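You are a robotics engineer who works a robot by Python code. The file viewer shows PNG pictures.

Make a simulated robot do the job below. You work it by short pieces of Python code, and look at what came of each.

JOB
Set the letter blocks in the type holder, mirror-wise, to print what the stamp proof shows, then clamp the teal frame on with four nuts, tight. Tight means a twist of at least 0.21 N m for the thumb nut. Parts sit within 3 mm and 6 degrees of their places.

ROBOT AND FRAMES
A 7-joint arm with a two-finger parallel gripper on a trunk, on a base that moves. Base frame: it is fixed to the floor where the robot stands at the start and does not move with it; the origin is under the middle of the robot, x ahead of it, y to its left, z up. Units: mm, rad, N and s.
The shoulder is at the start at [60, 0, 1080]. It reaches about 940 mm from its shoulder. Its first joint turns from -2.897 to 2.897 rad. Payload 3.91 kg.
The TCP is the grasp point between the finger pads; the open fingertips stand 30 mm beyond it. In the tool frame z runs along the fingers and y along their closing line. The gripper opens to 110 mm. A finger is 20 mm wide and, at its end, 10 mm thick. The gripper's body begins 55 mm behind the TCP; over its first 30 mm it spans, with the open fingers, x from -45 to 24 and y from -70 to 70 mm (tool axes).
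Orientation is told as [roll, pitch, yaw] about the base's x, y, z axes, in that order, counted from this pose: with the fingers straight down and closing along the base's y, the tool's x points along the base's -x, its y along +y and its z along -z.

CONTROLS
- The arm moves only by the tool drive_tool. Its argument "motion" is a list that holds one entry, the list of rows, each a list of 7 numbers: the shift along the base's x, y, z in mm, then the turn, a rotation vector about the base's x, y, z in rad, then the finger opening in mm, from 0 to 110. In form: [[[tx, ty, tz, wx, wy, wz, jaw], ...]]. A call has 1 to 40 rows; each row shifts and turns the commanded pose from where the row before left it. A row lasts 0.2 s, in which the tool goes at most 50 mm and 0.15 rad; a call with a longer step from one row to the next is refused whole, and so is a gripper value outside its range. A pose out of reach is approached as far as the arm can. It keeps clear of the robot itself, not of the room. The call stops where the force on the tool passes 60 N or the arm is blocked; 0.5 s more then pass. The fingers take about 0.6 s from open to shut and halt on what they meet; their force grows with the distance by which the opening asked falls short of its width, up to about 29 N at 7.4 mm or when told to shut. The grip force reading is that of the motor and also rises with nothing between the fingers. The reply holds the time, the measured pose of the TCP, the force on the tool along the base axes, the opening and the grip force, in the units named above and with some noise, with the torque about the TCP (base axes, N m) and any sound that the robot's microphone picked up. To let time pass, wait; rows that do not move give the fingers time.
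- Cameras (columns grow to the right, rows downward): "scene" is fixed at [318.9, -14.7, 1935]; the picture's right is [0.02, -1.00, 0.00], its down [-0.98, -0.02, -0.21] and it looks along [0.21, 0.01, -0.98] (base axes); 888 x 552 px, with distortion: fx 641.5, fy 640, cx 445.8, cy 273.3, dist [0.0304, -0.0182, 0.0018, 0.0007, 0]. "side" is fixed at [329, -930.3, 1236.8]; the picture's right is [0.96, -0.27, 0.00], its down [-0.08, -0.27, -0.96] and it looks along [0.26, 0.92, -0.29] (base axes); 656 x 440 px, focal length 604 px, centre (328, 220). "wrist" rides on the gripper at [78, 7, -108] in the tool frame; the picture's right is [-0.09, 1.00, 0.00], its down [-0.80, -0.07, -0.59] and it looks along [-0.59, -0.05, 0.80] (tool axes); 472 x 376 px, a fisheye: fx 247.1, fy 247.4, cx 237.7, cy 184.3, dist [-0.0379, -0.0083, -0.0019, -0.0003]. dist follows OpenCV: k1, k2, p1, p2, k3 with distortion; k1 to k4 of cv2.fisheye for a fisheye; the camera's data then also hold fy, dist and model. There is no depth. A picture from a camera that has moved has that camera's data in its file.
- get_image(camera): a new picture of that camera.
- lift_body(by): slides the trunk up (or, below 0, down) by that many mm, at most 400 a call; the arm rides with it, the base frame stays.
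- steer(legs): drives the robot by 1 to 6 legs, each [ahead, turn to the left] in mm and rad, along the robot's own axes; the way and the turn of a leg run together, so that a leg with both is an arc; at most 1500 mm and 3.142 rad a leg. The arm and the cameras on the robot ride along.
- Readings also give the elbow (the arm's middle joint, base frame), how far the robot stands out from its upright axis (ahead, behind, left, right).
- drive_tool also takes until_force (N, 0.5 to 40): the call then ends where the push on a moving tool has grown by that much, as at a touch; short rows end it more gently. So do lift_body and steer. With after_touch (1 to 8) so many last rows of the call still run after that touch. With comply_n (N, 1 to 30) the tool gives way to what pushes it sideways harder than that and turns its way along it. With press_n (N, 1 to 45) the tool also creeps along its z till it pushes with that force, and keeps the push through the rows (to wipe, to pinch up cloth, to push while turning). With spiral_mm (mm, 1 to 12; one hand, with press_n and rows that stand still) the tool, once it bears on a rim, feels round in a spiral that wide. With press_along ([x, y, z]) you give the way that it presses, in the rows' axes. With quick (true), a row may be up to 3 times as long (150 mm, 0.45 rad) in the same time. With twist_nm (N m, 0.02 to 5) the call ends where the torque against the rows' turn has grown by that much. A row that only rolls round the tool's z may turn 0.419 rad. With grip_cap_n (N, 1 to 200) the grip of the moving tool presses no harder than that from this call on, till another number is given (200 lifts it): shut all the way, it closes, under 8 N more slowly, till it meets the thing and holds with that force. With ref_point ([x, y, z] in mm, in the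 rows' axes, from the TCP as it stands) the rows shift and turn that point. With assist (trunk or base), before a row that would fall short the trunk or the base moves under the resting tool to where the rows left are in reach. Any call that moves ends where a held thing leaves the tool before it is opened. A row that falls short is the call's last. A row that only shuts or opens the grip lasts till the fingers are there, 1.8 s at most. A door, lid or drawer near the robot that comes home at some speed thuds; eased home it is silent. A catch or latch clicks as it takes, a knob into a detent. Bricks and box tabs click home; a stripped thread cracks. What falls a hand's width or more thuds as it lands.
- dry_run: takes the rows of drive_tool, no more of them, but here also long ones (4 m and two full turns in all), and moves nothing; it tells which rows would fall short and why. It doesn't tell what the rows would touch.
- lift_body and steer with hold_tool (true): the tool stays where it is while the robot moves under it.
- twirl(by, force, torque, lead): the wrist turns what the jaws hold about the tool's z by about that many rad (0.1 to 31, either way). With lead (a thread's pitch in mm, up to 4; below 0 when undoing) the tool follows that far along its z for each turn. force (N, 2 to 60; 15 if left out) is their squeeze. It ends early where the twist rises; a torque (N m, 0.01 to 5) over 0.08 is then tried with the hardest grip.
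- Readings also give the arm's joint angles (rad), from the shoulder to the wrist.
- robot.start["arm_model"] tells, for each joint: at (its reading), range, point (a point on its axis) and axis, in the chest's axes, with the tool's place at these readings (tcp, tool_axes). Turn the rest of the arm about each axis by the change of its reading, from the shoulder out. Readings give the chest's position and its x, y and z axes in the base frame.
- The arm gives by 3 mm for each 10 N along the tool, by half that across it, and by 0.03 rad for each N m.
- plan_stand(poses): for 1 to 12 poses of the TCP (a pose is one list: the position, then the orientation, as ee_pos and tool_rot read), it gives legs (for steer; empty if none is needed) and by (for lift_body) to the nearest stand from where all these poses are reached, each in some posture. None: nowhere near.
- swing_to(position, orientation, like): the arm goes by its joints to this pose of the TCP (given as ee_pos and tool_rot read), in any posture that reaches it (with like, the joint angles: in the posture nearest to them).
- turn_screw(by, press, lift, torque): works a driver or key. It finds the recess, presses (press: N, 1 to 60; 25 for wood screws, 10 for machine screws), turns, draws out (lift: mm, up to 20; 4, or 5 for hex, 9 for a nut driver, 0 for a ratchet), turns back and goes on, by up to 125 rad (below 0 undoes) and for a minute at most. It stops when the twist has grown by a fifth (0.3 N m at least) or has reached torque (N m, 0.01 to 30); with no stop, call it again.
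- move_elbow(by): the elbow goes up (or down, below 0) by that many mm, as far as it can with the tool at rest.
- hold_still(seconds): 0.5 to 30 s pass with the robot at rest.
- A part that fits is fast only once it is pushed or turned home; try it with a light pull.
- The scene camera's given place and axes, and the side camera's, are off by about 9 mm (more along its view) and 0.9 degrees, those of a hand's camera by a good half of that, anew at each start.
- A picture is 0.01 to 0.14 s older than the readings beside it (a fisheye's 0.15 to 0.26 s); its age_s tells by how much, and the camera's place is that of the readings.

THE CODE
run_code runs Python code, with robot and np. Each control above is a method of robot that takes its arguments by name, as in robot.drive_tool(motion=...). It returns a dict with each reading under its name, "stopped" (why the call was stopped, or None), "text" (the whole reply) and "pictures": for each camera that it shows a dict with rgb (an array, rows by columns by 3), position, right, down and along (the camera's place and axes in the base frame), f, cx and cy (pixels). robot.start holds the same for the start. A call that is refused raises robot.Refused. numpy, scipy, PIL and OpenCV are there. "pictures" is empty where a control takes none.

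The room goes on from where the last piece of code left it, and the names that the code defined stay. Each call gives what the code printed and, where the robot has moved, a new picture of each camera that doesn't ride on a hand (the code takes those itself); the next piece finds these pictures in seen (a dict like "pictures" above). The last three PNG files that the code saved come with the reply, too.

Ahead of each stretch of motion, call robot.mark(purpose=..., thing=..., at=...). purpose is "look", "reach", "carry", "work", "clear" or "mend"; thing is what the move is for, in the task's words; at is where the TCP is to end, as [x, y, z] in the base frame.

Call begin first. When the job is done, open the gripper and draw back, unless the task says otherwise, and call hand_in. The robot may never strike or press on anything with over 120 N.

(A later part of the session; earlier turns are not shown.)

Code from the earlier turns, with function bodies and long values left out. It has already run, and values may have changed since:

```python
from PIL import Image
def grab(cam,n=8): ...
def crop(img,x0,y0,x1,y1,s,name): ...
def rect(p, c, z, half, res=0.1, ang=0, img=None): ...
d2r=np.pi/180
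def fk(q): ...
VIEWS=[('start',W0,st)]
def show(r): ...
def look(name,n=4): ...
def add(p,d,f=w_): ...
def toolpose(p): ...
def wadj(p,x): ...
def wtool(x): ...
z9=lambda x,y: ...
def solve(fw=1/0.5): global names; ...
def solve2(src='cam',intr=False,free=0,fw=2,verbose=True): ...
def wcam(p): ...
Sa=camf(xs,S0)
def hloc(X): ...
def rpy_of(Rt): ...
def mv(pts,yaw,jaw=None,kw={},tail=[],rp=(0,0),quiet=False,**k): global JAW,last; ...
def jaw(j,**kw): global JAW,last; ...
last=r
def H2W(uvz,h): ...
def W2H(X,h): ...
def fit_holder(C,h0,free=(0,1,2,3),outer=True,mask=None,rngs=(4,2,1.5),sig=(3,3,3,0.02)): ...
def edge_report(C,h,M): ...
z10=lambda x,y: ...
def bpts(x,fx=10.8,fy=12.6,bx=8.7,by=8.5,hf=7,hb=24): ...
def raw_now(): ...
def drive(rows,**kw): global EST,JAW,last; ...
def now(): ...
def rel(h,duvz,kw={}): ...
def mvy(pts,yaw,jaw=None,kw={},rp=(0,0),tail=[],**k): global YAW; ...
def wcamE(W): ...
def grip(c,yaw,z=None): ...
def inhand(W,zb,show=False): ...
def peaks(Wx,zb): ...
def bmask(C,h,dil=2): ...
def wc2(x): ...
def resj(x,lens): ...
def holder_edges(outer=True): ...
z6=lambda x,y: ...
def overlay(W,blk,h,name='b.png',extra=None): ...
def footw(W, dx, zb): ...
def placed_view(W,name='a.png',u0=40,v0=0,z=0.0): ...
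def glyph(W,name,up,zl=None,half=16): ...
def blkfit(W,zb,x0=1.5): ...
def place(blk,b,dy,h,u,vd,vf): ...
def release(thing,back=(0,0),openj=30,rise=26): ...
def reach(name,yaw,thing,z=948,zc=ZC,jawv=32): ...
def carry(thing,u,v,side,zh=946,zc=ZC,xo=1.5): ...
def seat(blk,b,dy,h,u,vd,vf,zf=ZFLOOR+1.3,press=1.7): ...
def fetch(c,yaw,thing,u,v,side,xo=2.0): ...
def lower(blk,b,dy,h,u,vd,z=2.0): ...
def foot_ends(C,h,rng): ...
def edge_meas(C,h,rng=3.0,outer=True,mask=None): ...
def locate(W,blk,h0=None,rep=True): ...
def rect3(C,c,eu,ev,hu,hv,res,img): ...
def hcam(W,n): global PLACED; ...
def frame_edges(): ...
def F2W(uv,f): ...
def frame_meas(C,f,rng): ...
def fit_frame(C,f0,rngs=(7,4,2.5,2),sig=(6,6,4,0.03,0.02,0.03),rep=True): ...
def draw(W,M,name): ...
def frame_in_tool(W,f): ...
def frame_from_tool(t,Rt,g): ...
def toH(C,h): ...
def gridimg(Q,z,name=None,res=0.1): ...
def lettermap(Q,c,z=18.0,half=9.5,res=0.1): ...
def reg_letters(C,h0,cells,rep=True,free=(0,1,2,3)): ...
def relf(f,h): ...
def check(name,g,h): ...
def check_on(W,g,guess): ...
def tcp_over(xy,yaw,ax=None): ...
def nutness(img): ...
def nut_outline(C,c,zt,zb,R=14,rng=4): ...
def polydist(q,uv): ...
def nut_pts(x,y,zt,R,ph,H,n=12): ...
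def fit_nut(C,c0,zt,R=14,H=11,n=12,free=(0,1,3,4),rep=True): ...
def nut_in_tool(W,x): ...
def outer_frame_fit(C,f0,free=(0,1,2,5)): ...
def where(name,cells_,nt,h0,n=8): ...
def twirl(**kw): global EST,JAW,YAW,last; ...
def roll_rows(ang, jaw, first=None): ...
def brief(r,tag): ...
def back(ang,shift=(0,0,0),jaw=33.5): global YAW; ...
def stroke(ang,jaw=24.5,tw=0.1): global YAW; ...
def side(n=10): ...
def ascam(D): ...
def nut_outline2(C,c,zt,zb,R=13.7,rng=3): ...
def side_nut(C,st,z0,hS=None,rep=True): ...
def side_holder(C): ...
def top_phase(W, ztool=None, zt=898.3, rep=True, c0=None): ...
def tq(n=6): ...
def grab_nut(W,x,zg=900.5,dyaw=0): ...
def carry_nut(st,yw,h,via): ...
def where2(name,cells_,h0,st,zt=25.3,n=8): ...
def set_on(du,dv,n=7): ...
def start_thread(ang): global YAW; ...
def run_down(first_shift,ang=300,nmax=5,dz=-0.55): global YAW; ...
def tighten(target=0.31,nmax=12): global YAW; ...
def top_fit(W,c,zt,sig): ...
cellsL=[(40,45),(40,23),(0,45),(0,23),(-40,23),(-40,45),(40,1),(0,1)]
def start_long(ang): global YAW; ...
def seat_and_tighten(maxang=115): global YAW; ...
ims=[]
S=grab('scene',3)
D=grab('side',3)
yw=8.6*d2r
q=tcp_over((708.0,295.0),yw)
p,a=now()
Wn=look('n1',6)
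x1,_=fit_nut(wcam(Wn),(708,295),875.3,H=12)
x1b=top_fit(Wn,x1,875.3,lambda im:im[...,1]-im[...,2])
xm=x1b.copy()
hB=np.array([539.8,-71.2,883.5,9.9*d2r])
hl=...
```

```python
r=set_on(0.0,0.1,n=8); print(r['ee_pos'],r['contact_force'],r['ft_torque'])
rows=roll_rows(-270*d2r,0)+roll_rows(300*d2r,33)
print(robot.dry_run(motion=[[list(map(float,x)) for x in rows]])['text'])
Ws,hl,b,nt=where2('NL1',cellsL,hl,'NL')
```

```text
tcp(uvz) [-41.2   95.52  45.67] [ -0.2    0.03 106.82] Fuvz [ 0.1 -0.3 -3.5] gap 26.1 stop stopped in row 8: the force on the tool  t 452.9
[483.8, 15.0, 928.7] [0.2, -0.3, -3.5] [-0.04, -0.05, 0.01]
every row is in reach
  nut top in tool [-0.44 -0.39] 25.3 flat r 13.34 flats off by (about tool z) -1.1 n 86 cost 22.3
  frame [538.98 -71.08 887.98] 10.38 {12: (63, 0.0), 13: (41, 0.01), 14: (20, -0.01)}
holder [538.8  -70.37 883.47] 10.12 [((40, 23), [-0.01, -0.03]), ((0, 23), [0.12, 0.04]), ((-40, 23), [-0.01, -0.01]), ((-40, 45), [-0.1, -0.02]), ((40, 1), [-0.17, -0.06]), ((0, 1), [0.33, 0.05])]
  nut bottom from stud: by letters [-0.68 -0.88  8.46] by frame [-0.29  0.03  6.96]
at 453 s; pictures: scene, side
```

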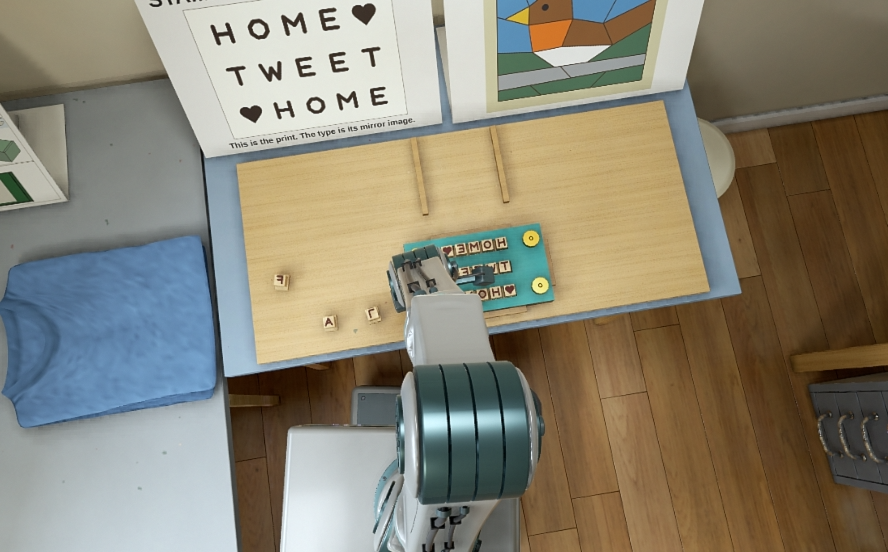

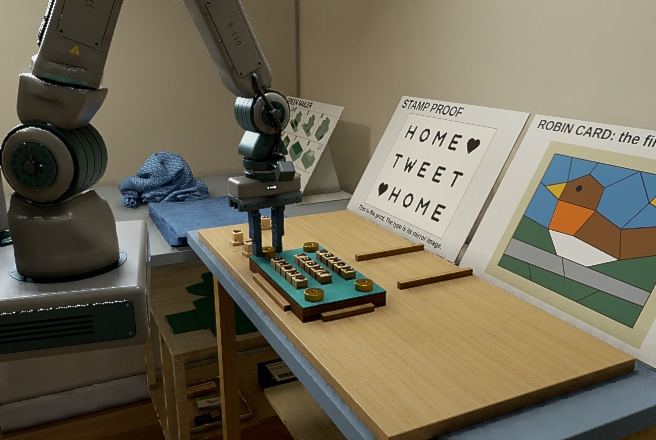

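```python
r=start_long(270*d2r)
if not r['stopped']:
    F=np.array(r.get('mean force') or r['contact_force']); sh=np.clip(F[:2]*0.15,-1,1)
    r=run_down((sh[0],sh[1],0.0),nmax=3,dz=-0.6)
    if not r['stopped']:
        r=back(300*d2r,(0,0,-0.6)); brief(r,'back  '); r=stroke(210*d2r,tw=0.08)
Wt=look('NL2',4); top_phase(Wt,25.3); crop(Wt['rgb'],150,70,330,230,5,'w.png')
```

```text
start 456.2 [483.2, 15.5, 928.4] -163.1 F [1.6, 2.2, 2.8] T [0.05, -0.04, 0.04] gap 26.1 29.1 q -0.661 2.44 
back   460.4 [483.0, 15.2, 927.2] 137.2 F [0.8, 0.0, 1.4] T [-0.01, 0.0, 0.0] gap 33.2 0.0 q 0.48 -1.965 
stroke 464.0 [482.8, 15.2, 926.7] -163.3 F [-0.2, 0.3, 0.4] T [-0.02, -0.02, 0.05] gap 26.9 7.3 q -0.663 2.435 
back   467.9 [482.6, 15.0, 926.8] 137.2 F [0.4, 0.4, -0.2] T [0.01, 0.02, 0.02] gap 33.8 0.1 q 0.483 -1.963 
stroke 472.4 [482.9, 15.0, 926.8] -163.2 F [0.7, -0.4, 0.0] T [0.0, 0.04, -0.03] gap 27.0 8.7 q -0.663 2.433 
back   476.2 [481.3, 15.2, 925.6] 137.2 F [-0.4, -0.5, -0.1] T [-0.02, -0.03, 0.0] gap 34.2 0.0 q 0.473 -1.967 
stroke 479.9 [484.0, 16.0, 926.2] -163.3 F [0.8, -0.7, 0.0] T [0.01, 0.0, 0.0] gap 26.7 9.1 q -0.661 2.44 
back   484.1 [483.9, 15.9, 925.9] 137.2 F [-0.5, -0.2, 0.6] T [-0.05, 0.0, -0.03] gap 33.7 0.0 q 0.475 -1.96 
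stroke 487.0 [483.2, 15.0, 926.0] -73.1 F [-0.5, -0.1, 0.5] T [0.0, 0.02, 0.02] gap 26.5 8.3 q -0.326 1.122 
  nut top in tool [ 0.15 -0.72] 25.3 flat r 13.62 flats off by (about tool z) -1.8 n 99 cost 64.7
at 487 s; pictures: scene, side, w.png
```

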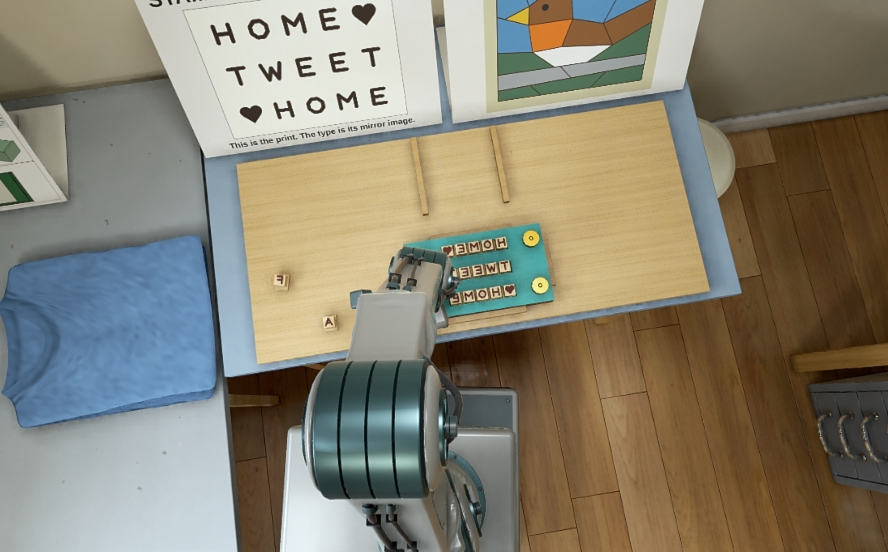

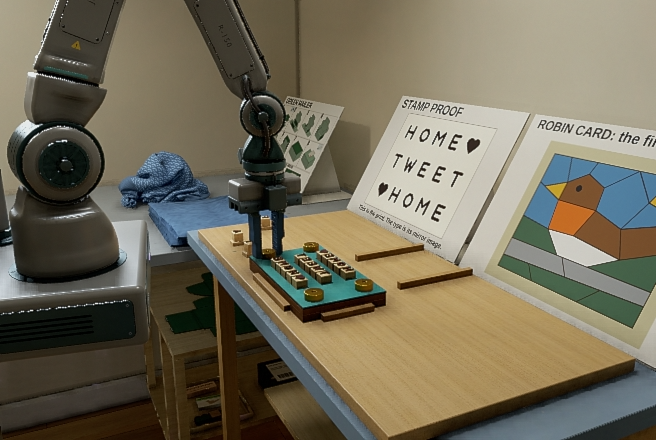

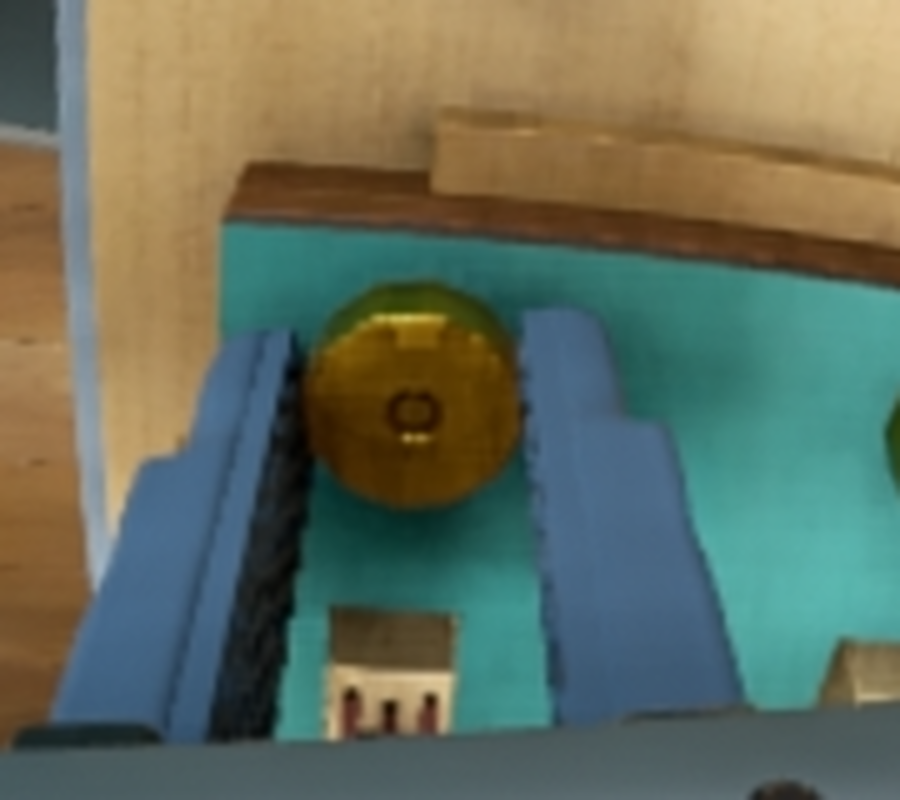

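```python
r=seat_and_tighten(100)
Wt=look('NL3',6); top_phase(Wt,26.5); crop(Wt['rgb'],150,70,330,230,5,'w.png')
```

```text
seat 492.1 [483.2, 14.9, 925.8] -151.0 F [0.1, -1.1, 1.1] T [-0.11, -0.05, -0.05] gap 26.3 27.9 q -0.634 2.248 stopped in row 22: the torque grew by the amount asked; the commanded pose is now the measured one
step 493.0 [483.3, 15.1, 925.8] -157.2 F [-1.1, -2.0, 0.3] T [-0.05, -0.01, 0.17] gap 26.3 27.4 q -0.66 2.337 
step 493.8 [483.6, 15.3, 925.8] -160.7 F [2.1, -1.0, -0.6] T [0.0, -0.02, 0.25] gap 26.4 28.2 q -0.674 2.386 
step 494.7 [483.2, 15.2, 925.8] -164.3 F [1.1, -1.1, -0.5] T [0.0, 0.0, 0.31] gap 26.4 28.4 q -0.689 2.435 
  nut top in tool [ 0.37 -0.57] 25.3 flat r 13.33 flats off by (about tool z) -2.5 n 90 cost 22.8
step 495.5 [483.3, 15.2, 925.8] -167.6 F [1.0, -1.0, 0.4] T [0.02, -0.02, 0.39] gap 26.6 28.0 q -0.703 2.482 
  nut top in tool [-0.28 -0.71] 26.5 flat r 13.48 flats off by (about tool z) -4.0 n 90 cost 24.9
at 495 s; pictures: scene, side, w.png
```

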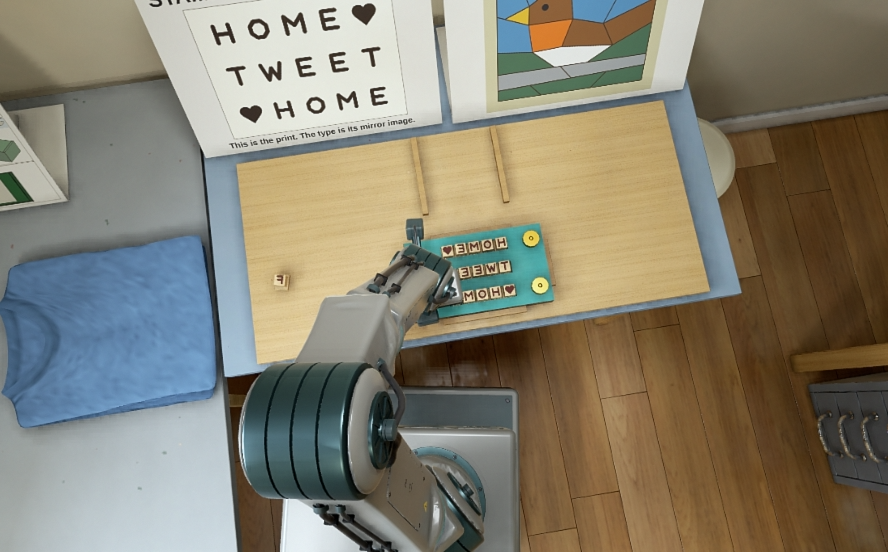

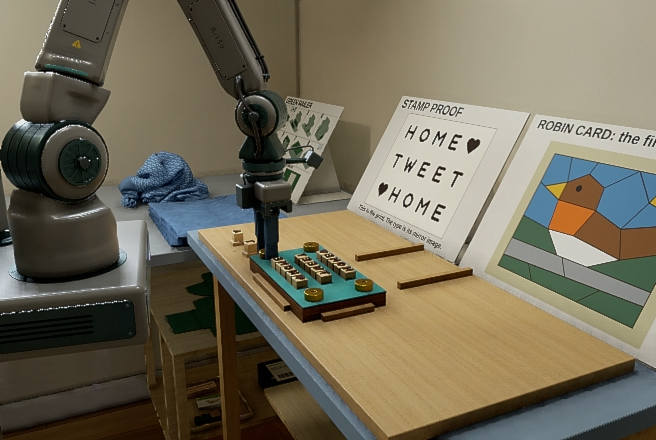

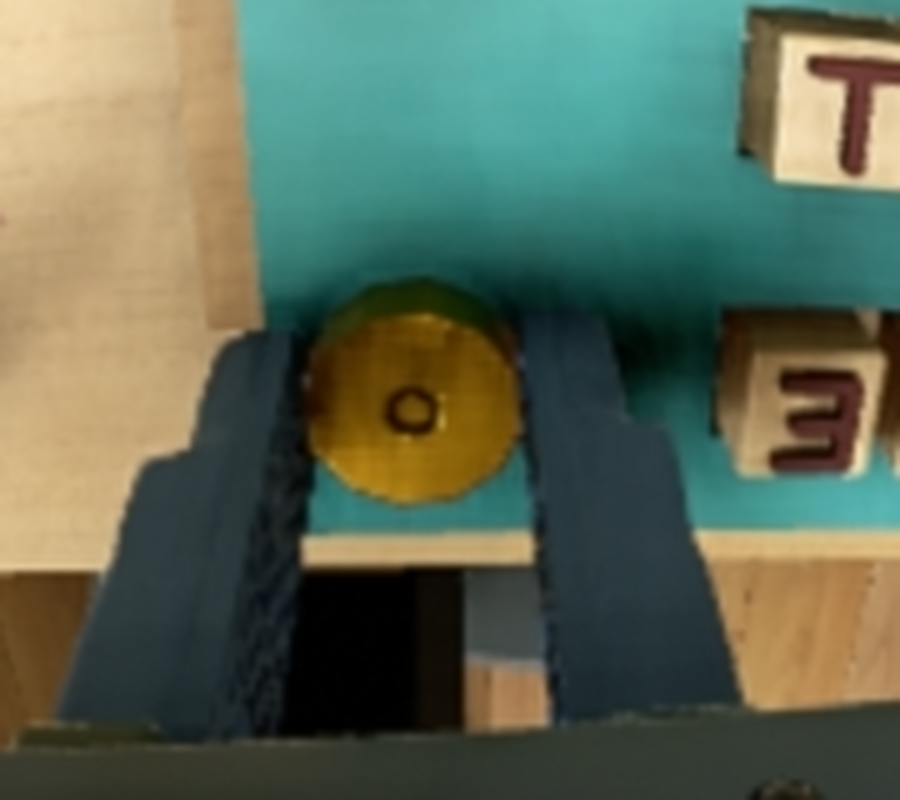

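```python
p,a=now(); YAW=a[2]; robot.mark(purpose='clear',thing='thumb nut',at=[p[0],p[1],p[2]+22])
r=drive([[0,0,0,0,0,0,36],[0,0,7,0,0,0,36],[0,0,15,0,0,0,36]])
yw=-102*d2r; q=np.array([516.3,-172.6]); p,a=now()
robot.mark(purpose='reach',thing='thumb nut',at=[q[0],q[1],923.5])
r=mvy([p+[4,-25,3],np.array([q[0]-3,q[1]+18,949]),np.array([q[0],q[1],938])],yw,jaw=36,tail=[[0,0,0,0,0,0,36]]*3,vmax=36)
Wc=look('NRc',8); nt,ph=top_phase(Wc,toolpose(Wc)[0][2]-898.4); crop(Wc['rgb'],170,80,310,190,7,'w.png')
xc=top_fit(Wc,(toolpose(Wc)[0]+toolpose(Wc)[1]@nt),898.4,lambda im:im[...,0]-im[...,2])
```

```text
at [ 516.15 -173.09  938.13] [  -0.18   -0.06 -101.95] err [-0.15 -0.49  0.13] F [0.3, 0.1, 0.1] gap 36.7 stop None t 499.5 q [0.031, 0.393, -0.506, 2.246, 0.344, 0.578, 0.984]
  nut top in tool [0.51 0.38] 40.5 flat r 13.61 flats off by (about tool z) -2.3 n 112 cost 50.4
  top [ 516.08 -173.86] r 13.59 flat dir 21.4 cost 70.4
at 500 s; pictures: scene, side, w.png
```

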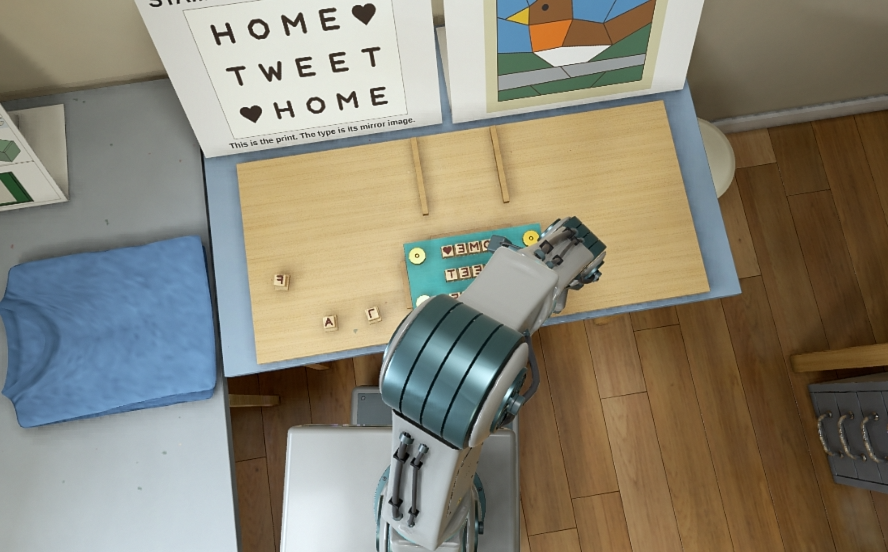

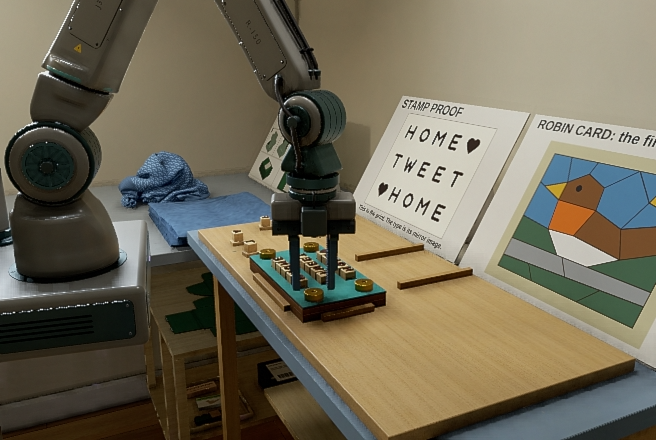

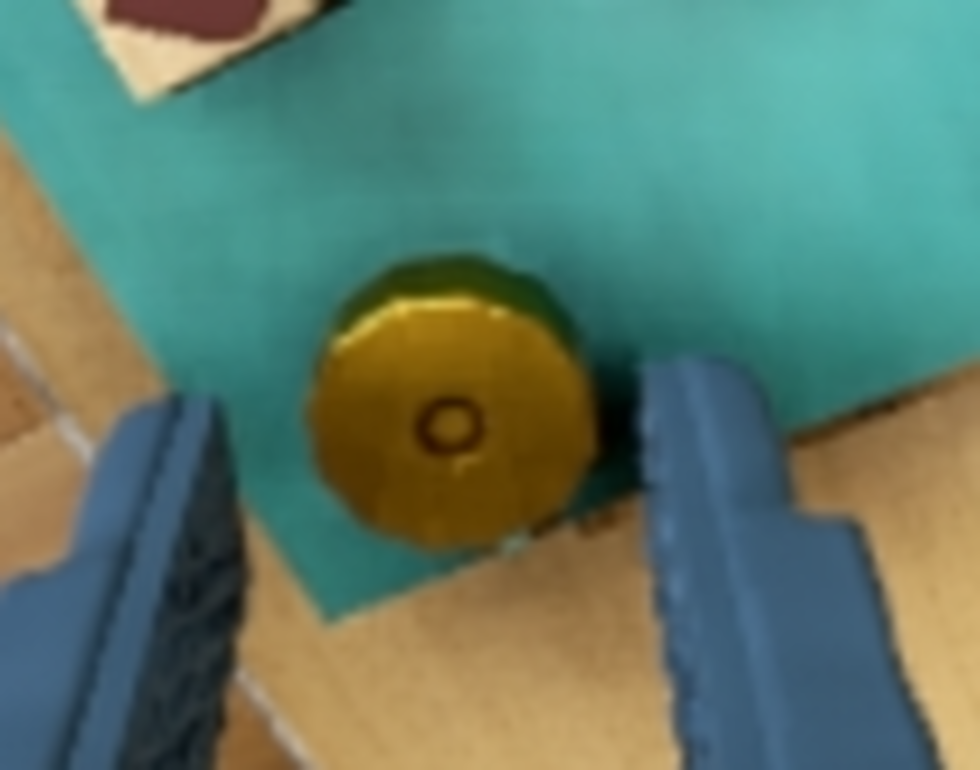

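```python
t,Rt=toolpose(Wc); p,a=now(); d=(Rt@np.array([0.7,0.9,0]))[:2]; tg=np.r_[p[:2]+d,923.8]
r=mvy([np.r_[tg[:2],931],tg],YAW+0.5*d2r,jaw=34,tail=[[0,0,0,0,0,0,34]],vmax=9)
robot.mark(purpose='work',thing='thumb nut',at=list(map(float,tg)))
r=drive([[0,0,0,0,0,0,0]]); brief(r,'shut')
for i in range(3):
    r=drive([[0,0,0,0,0,-0.015,0]]*2); brief(r,'step')
    if r['ft_torque'][2]>=0.3 or r['stopped']: break
YAW=now()[1][2]
```

```text
at [ 517.06 -172.5   923.9 ] [  -0.28   -0.12 -101.54] err [-0.11  0.09  0.1 ] F [0.6, 0.2, -0.6] gap 34.6 stop None t 500.5 q [0.051, 0.426, -0.48, 2.251, 0.374, 0.543, 0.955]
shut 501.1 [515.7, -172.5, 924.0] -101.5 F [-0.46, 0.1, 0.36] T [0.0, 0.1, 0.01] gap 26.5 29.3 q 0.052 0.955 
step 501.7 [515.7, -172.4, 924.0] -102.3 F [0.3, -0.4, -0.1] T [0.01, 0.0, 0.35] gap 26.5 28.6 q 0.049 0.965
at 502 s; pictures: scene, side
```

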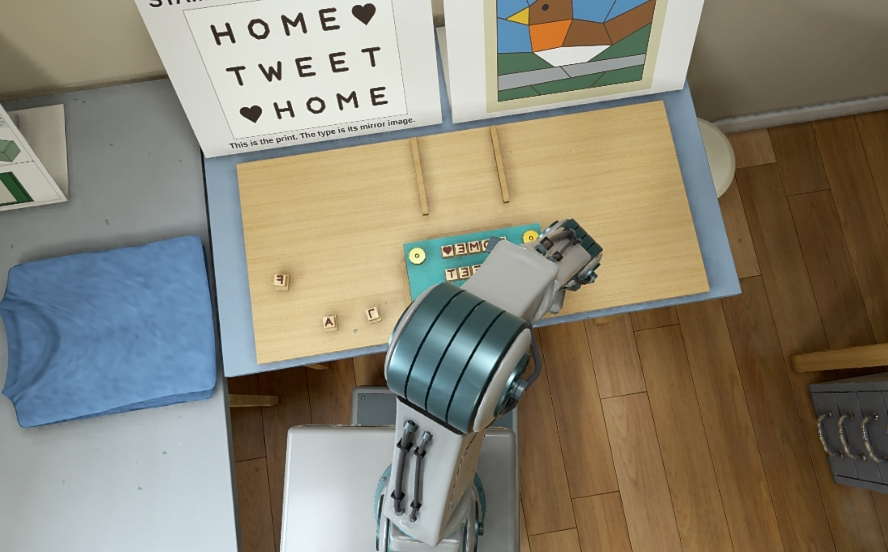

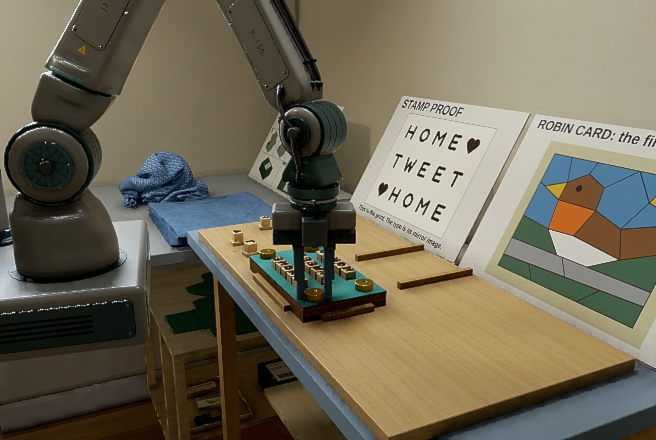

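```python
p,a=now(); end=np.array([520,-310,1060.]); robot.mark(purpose='clear',thing='thumb nut',at=list(end))
r=drive([[0,0,0,0,0,0,38],[0,0,8,0,0,0,38],[0,0,20,0,0,0,38]])
p,a=now()
r=mvy([p+[0,-15,40],end],YAW,jaw=70,tail=[[0,0,0,0,0,0,70]]*2,vmax=40)
S=grab('scene',8); D=grab('side',8); Wz=look('final',4)
Sx=dict(Sa); Sx['rgb']=S['rgb']
Image.fromarray(rect(Sx,(540,-72),899,(85,135),0.2,ang=10.2*d2r)).save('s.png'); crop(D['rgb'],215,200,415,335,6,'d.png'); crop(Wz['rgb'],0,0,472,260,2,'w.png')
```

```text
at [ 519.53 -310.92 1060.49] [  -0.16    0.15 -102.3 ] err [-0.47 -0.92  0.49] F [-0.6, -0.1, -0.2] gap 69.9 stop None t 505.3 q [0.23, 0.363, -0.63, 1.857, 0.253, 1.005, 0.82]
at 505 s; pictures: scene, side, s.png, d.png, w.png
```

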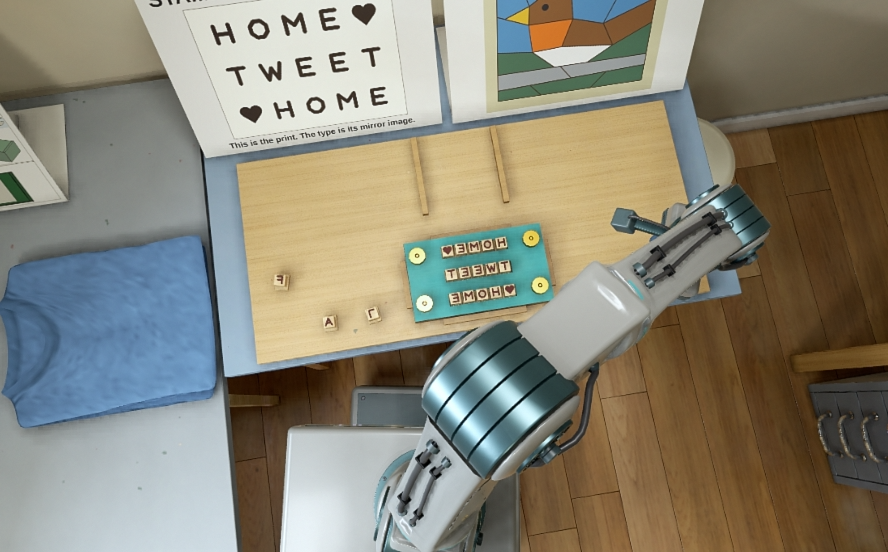

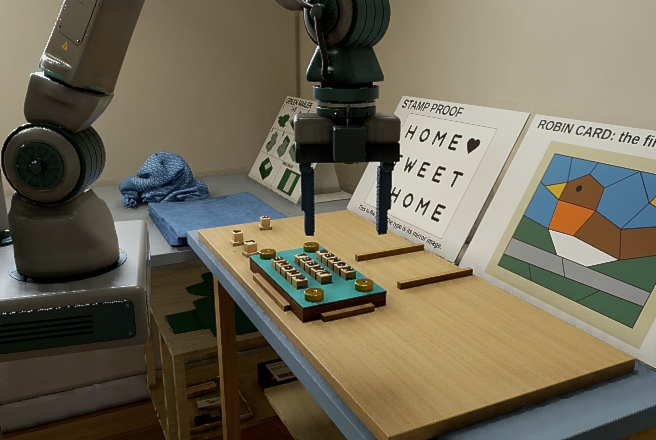

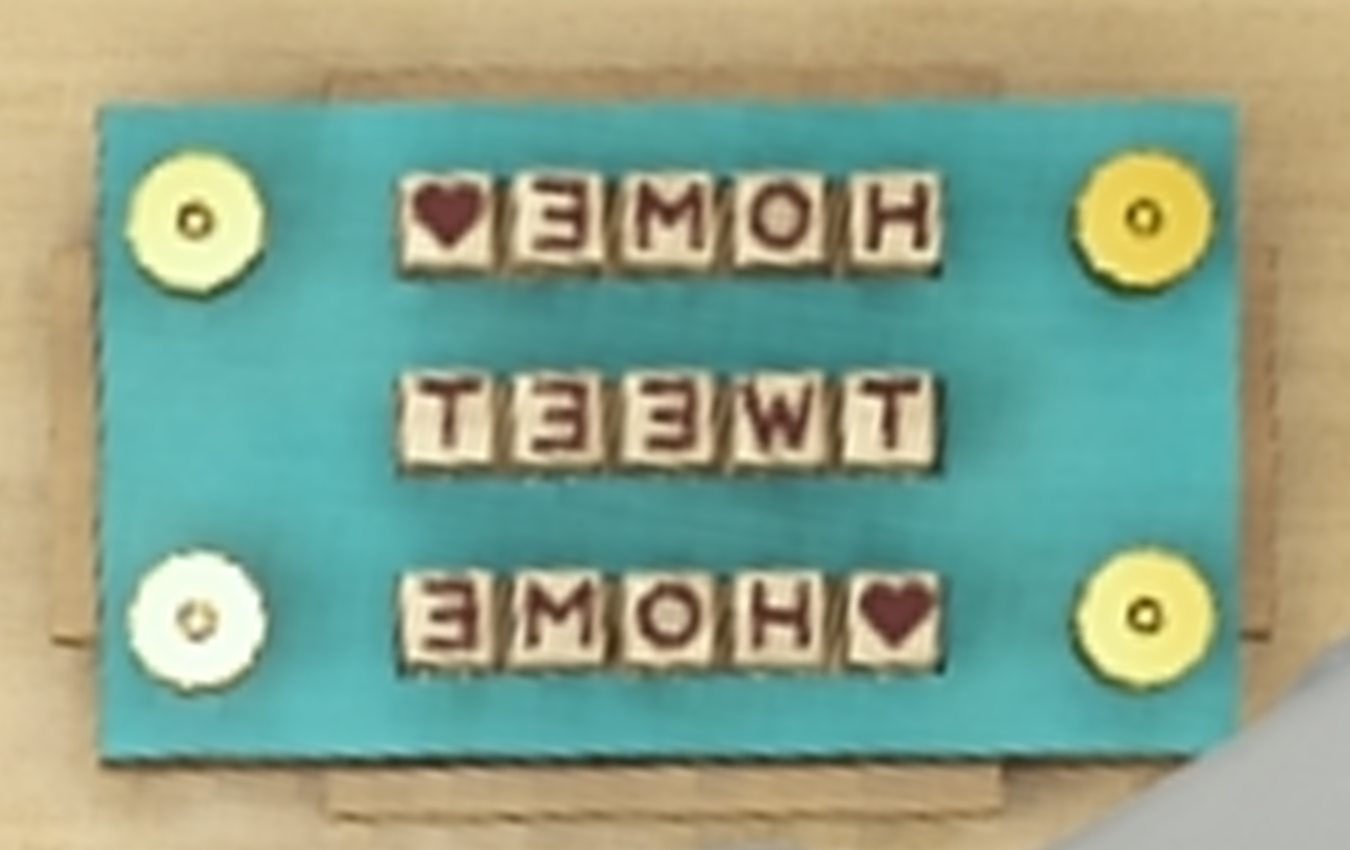

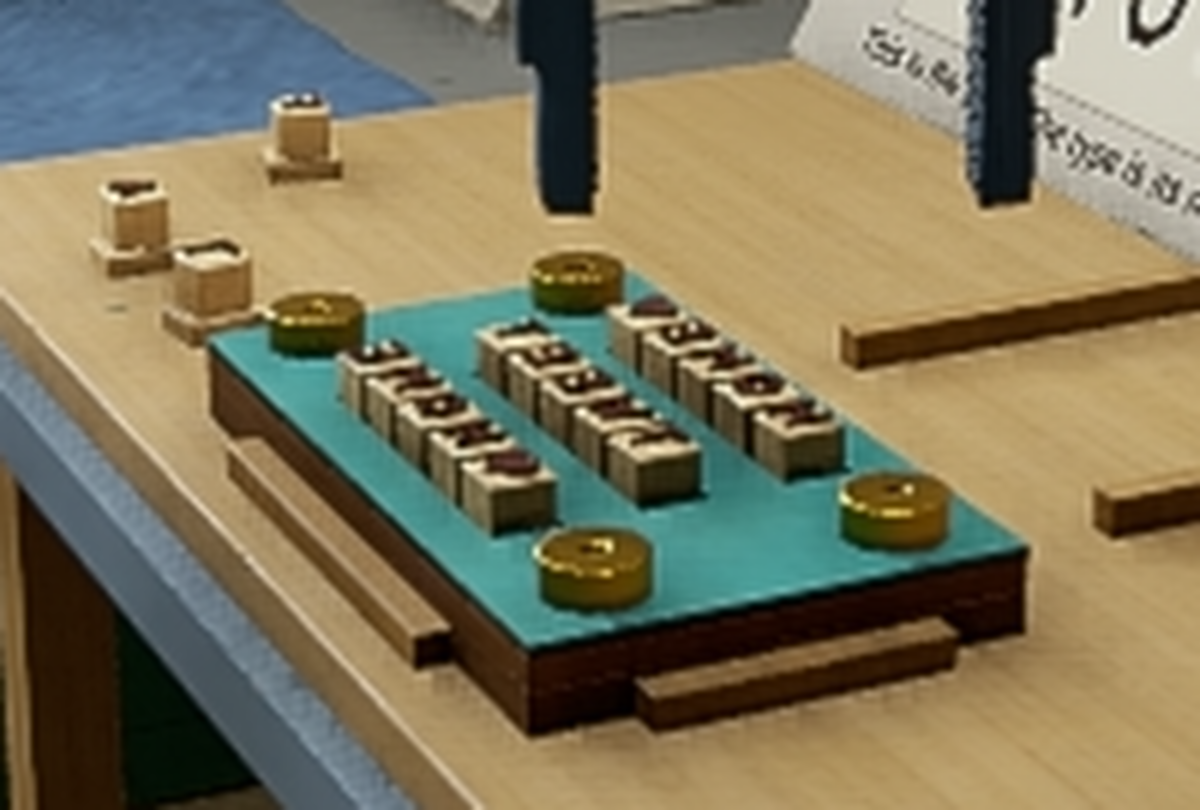

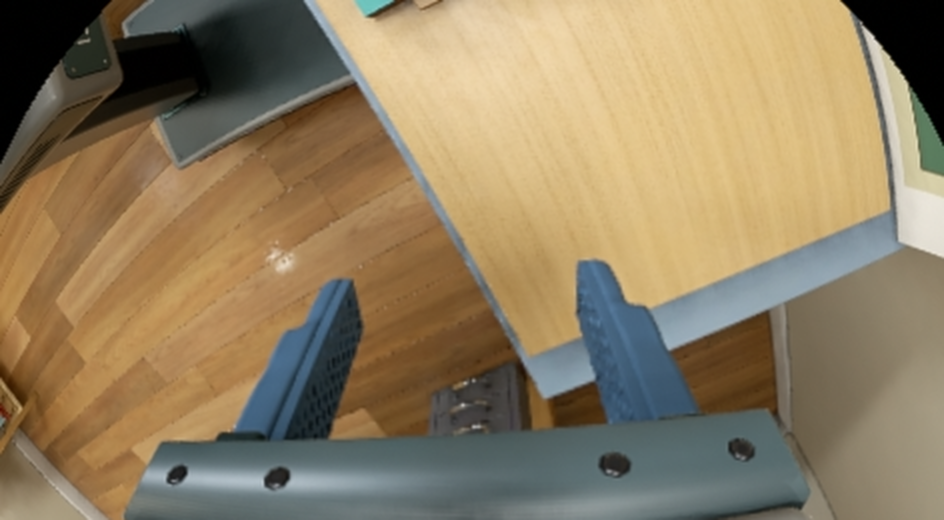

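Request:
hand_in()

```text
Handed in.
```

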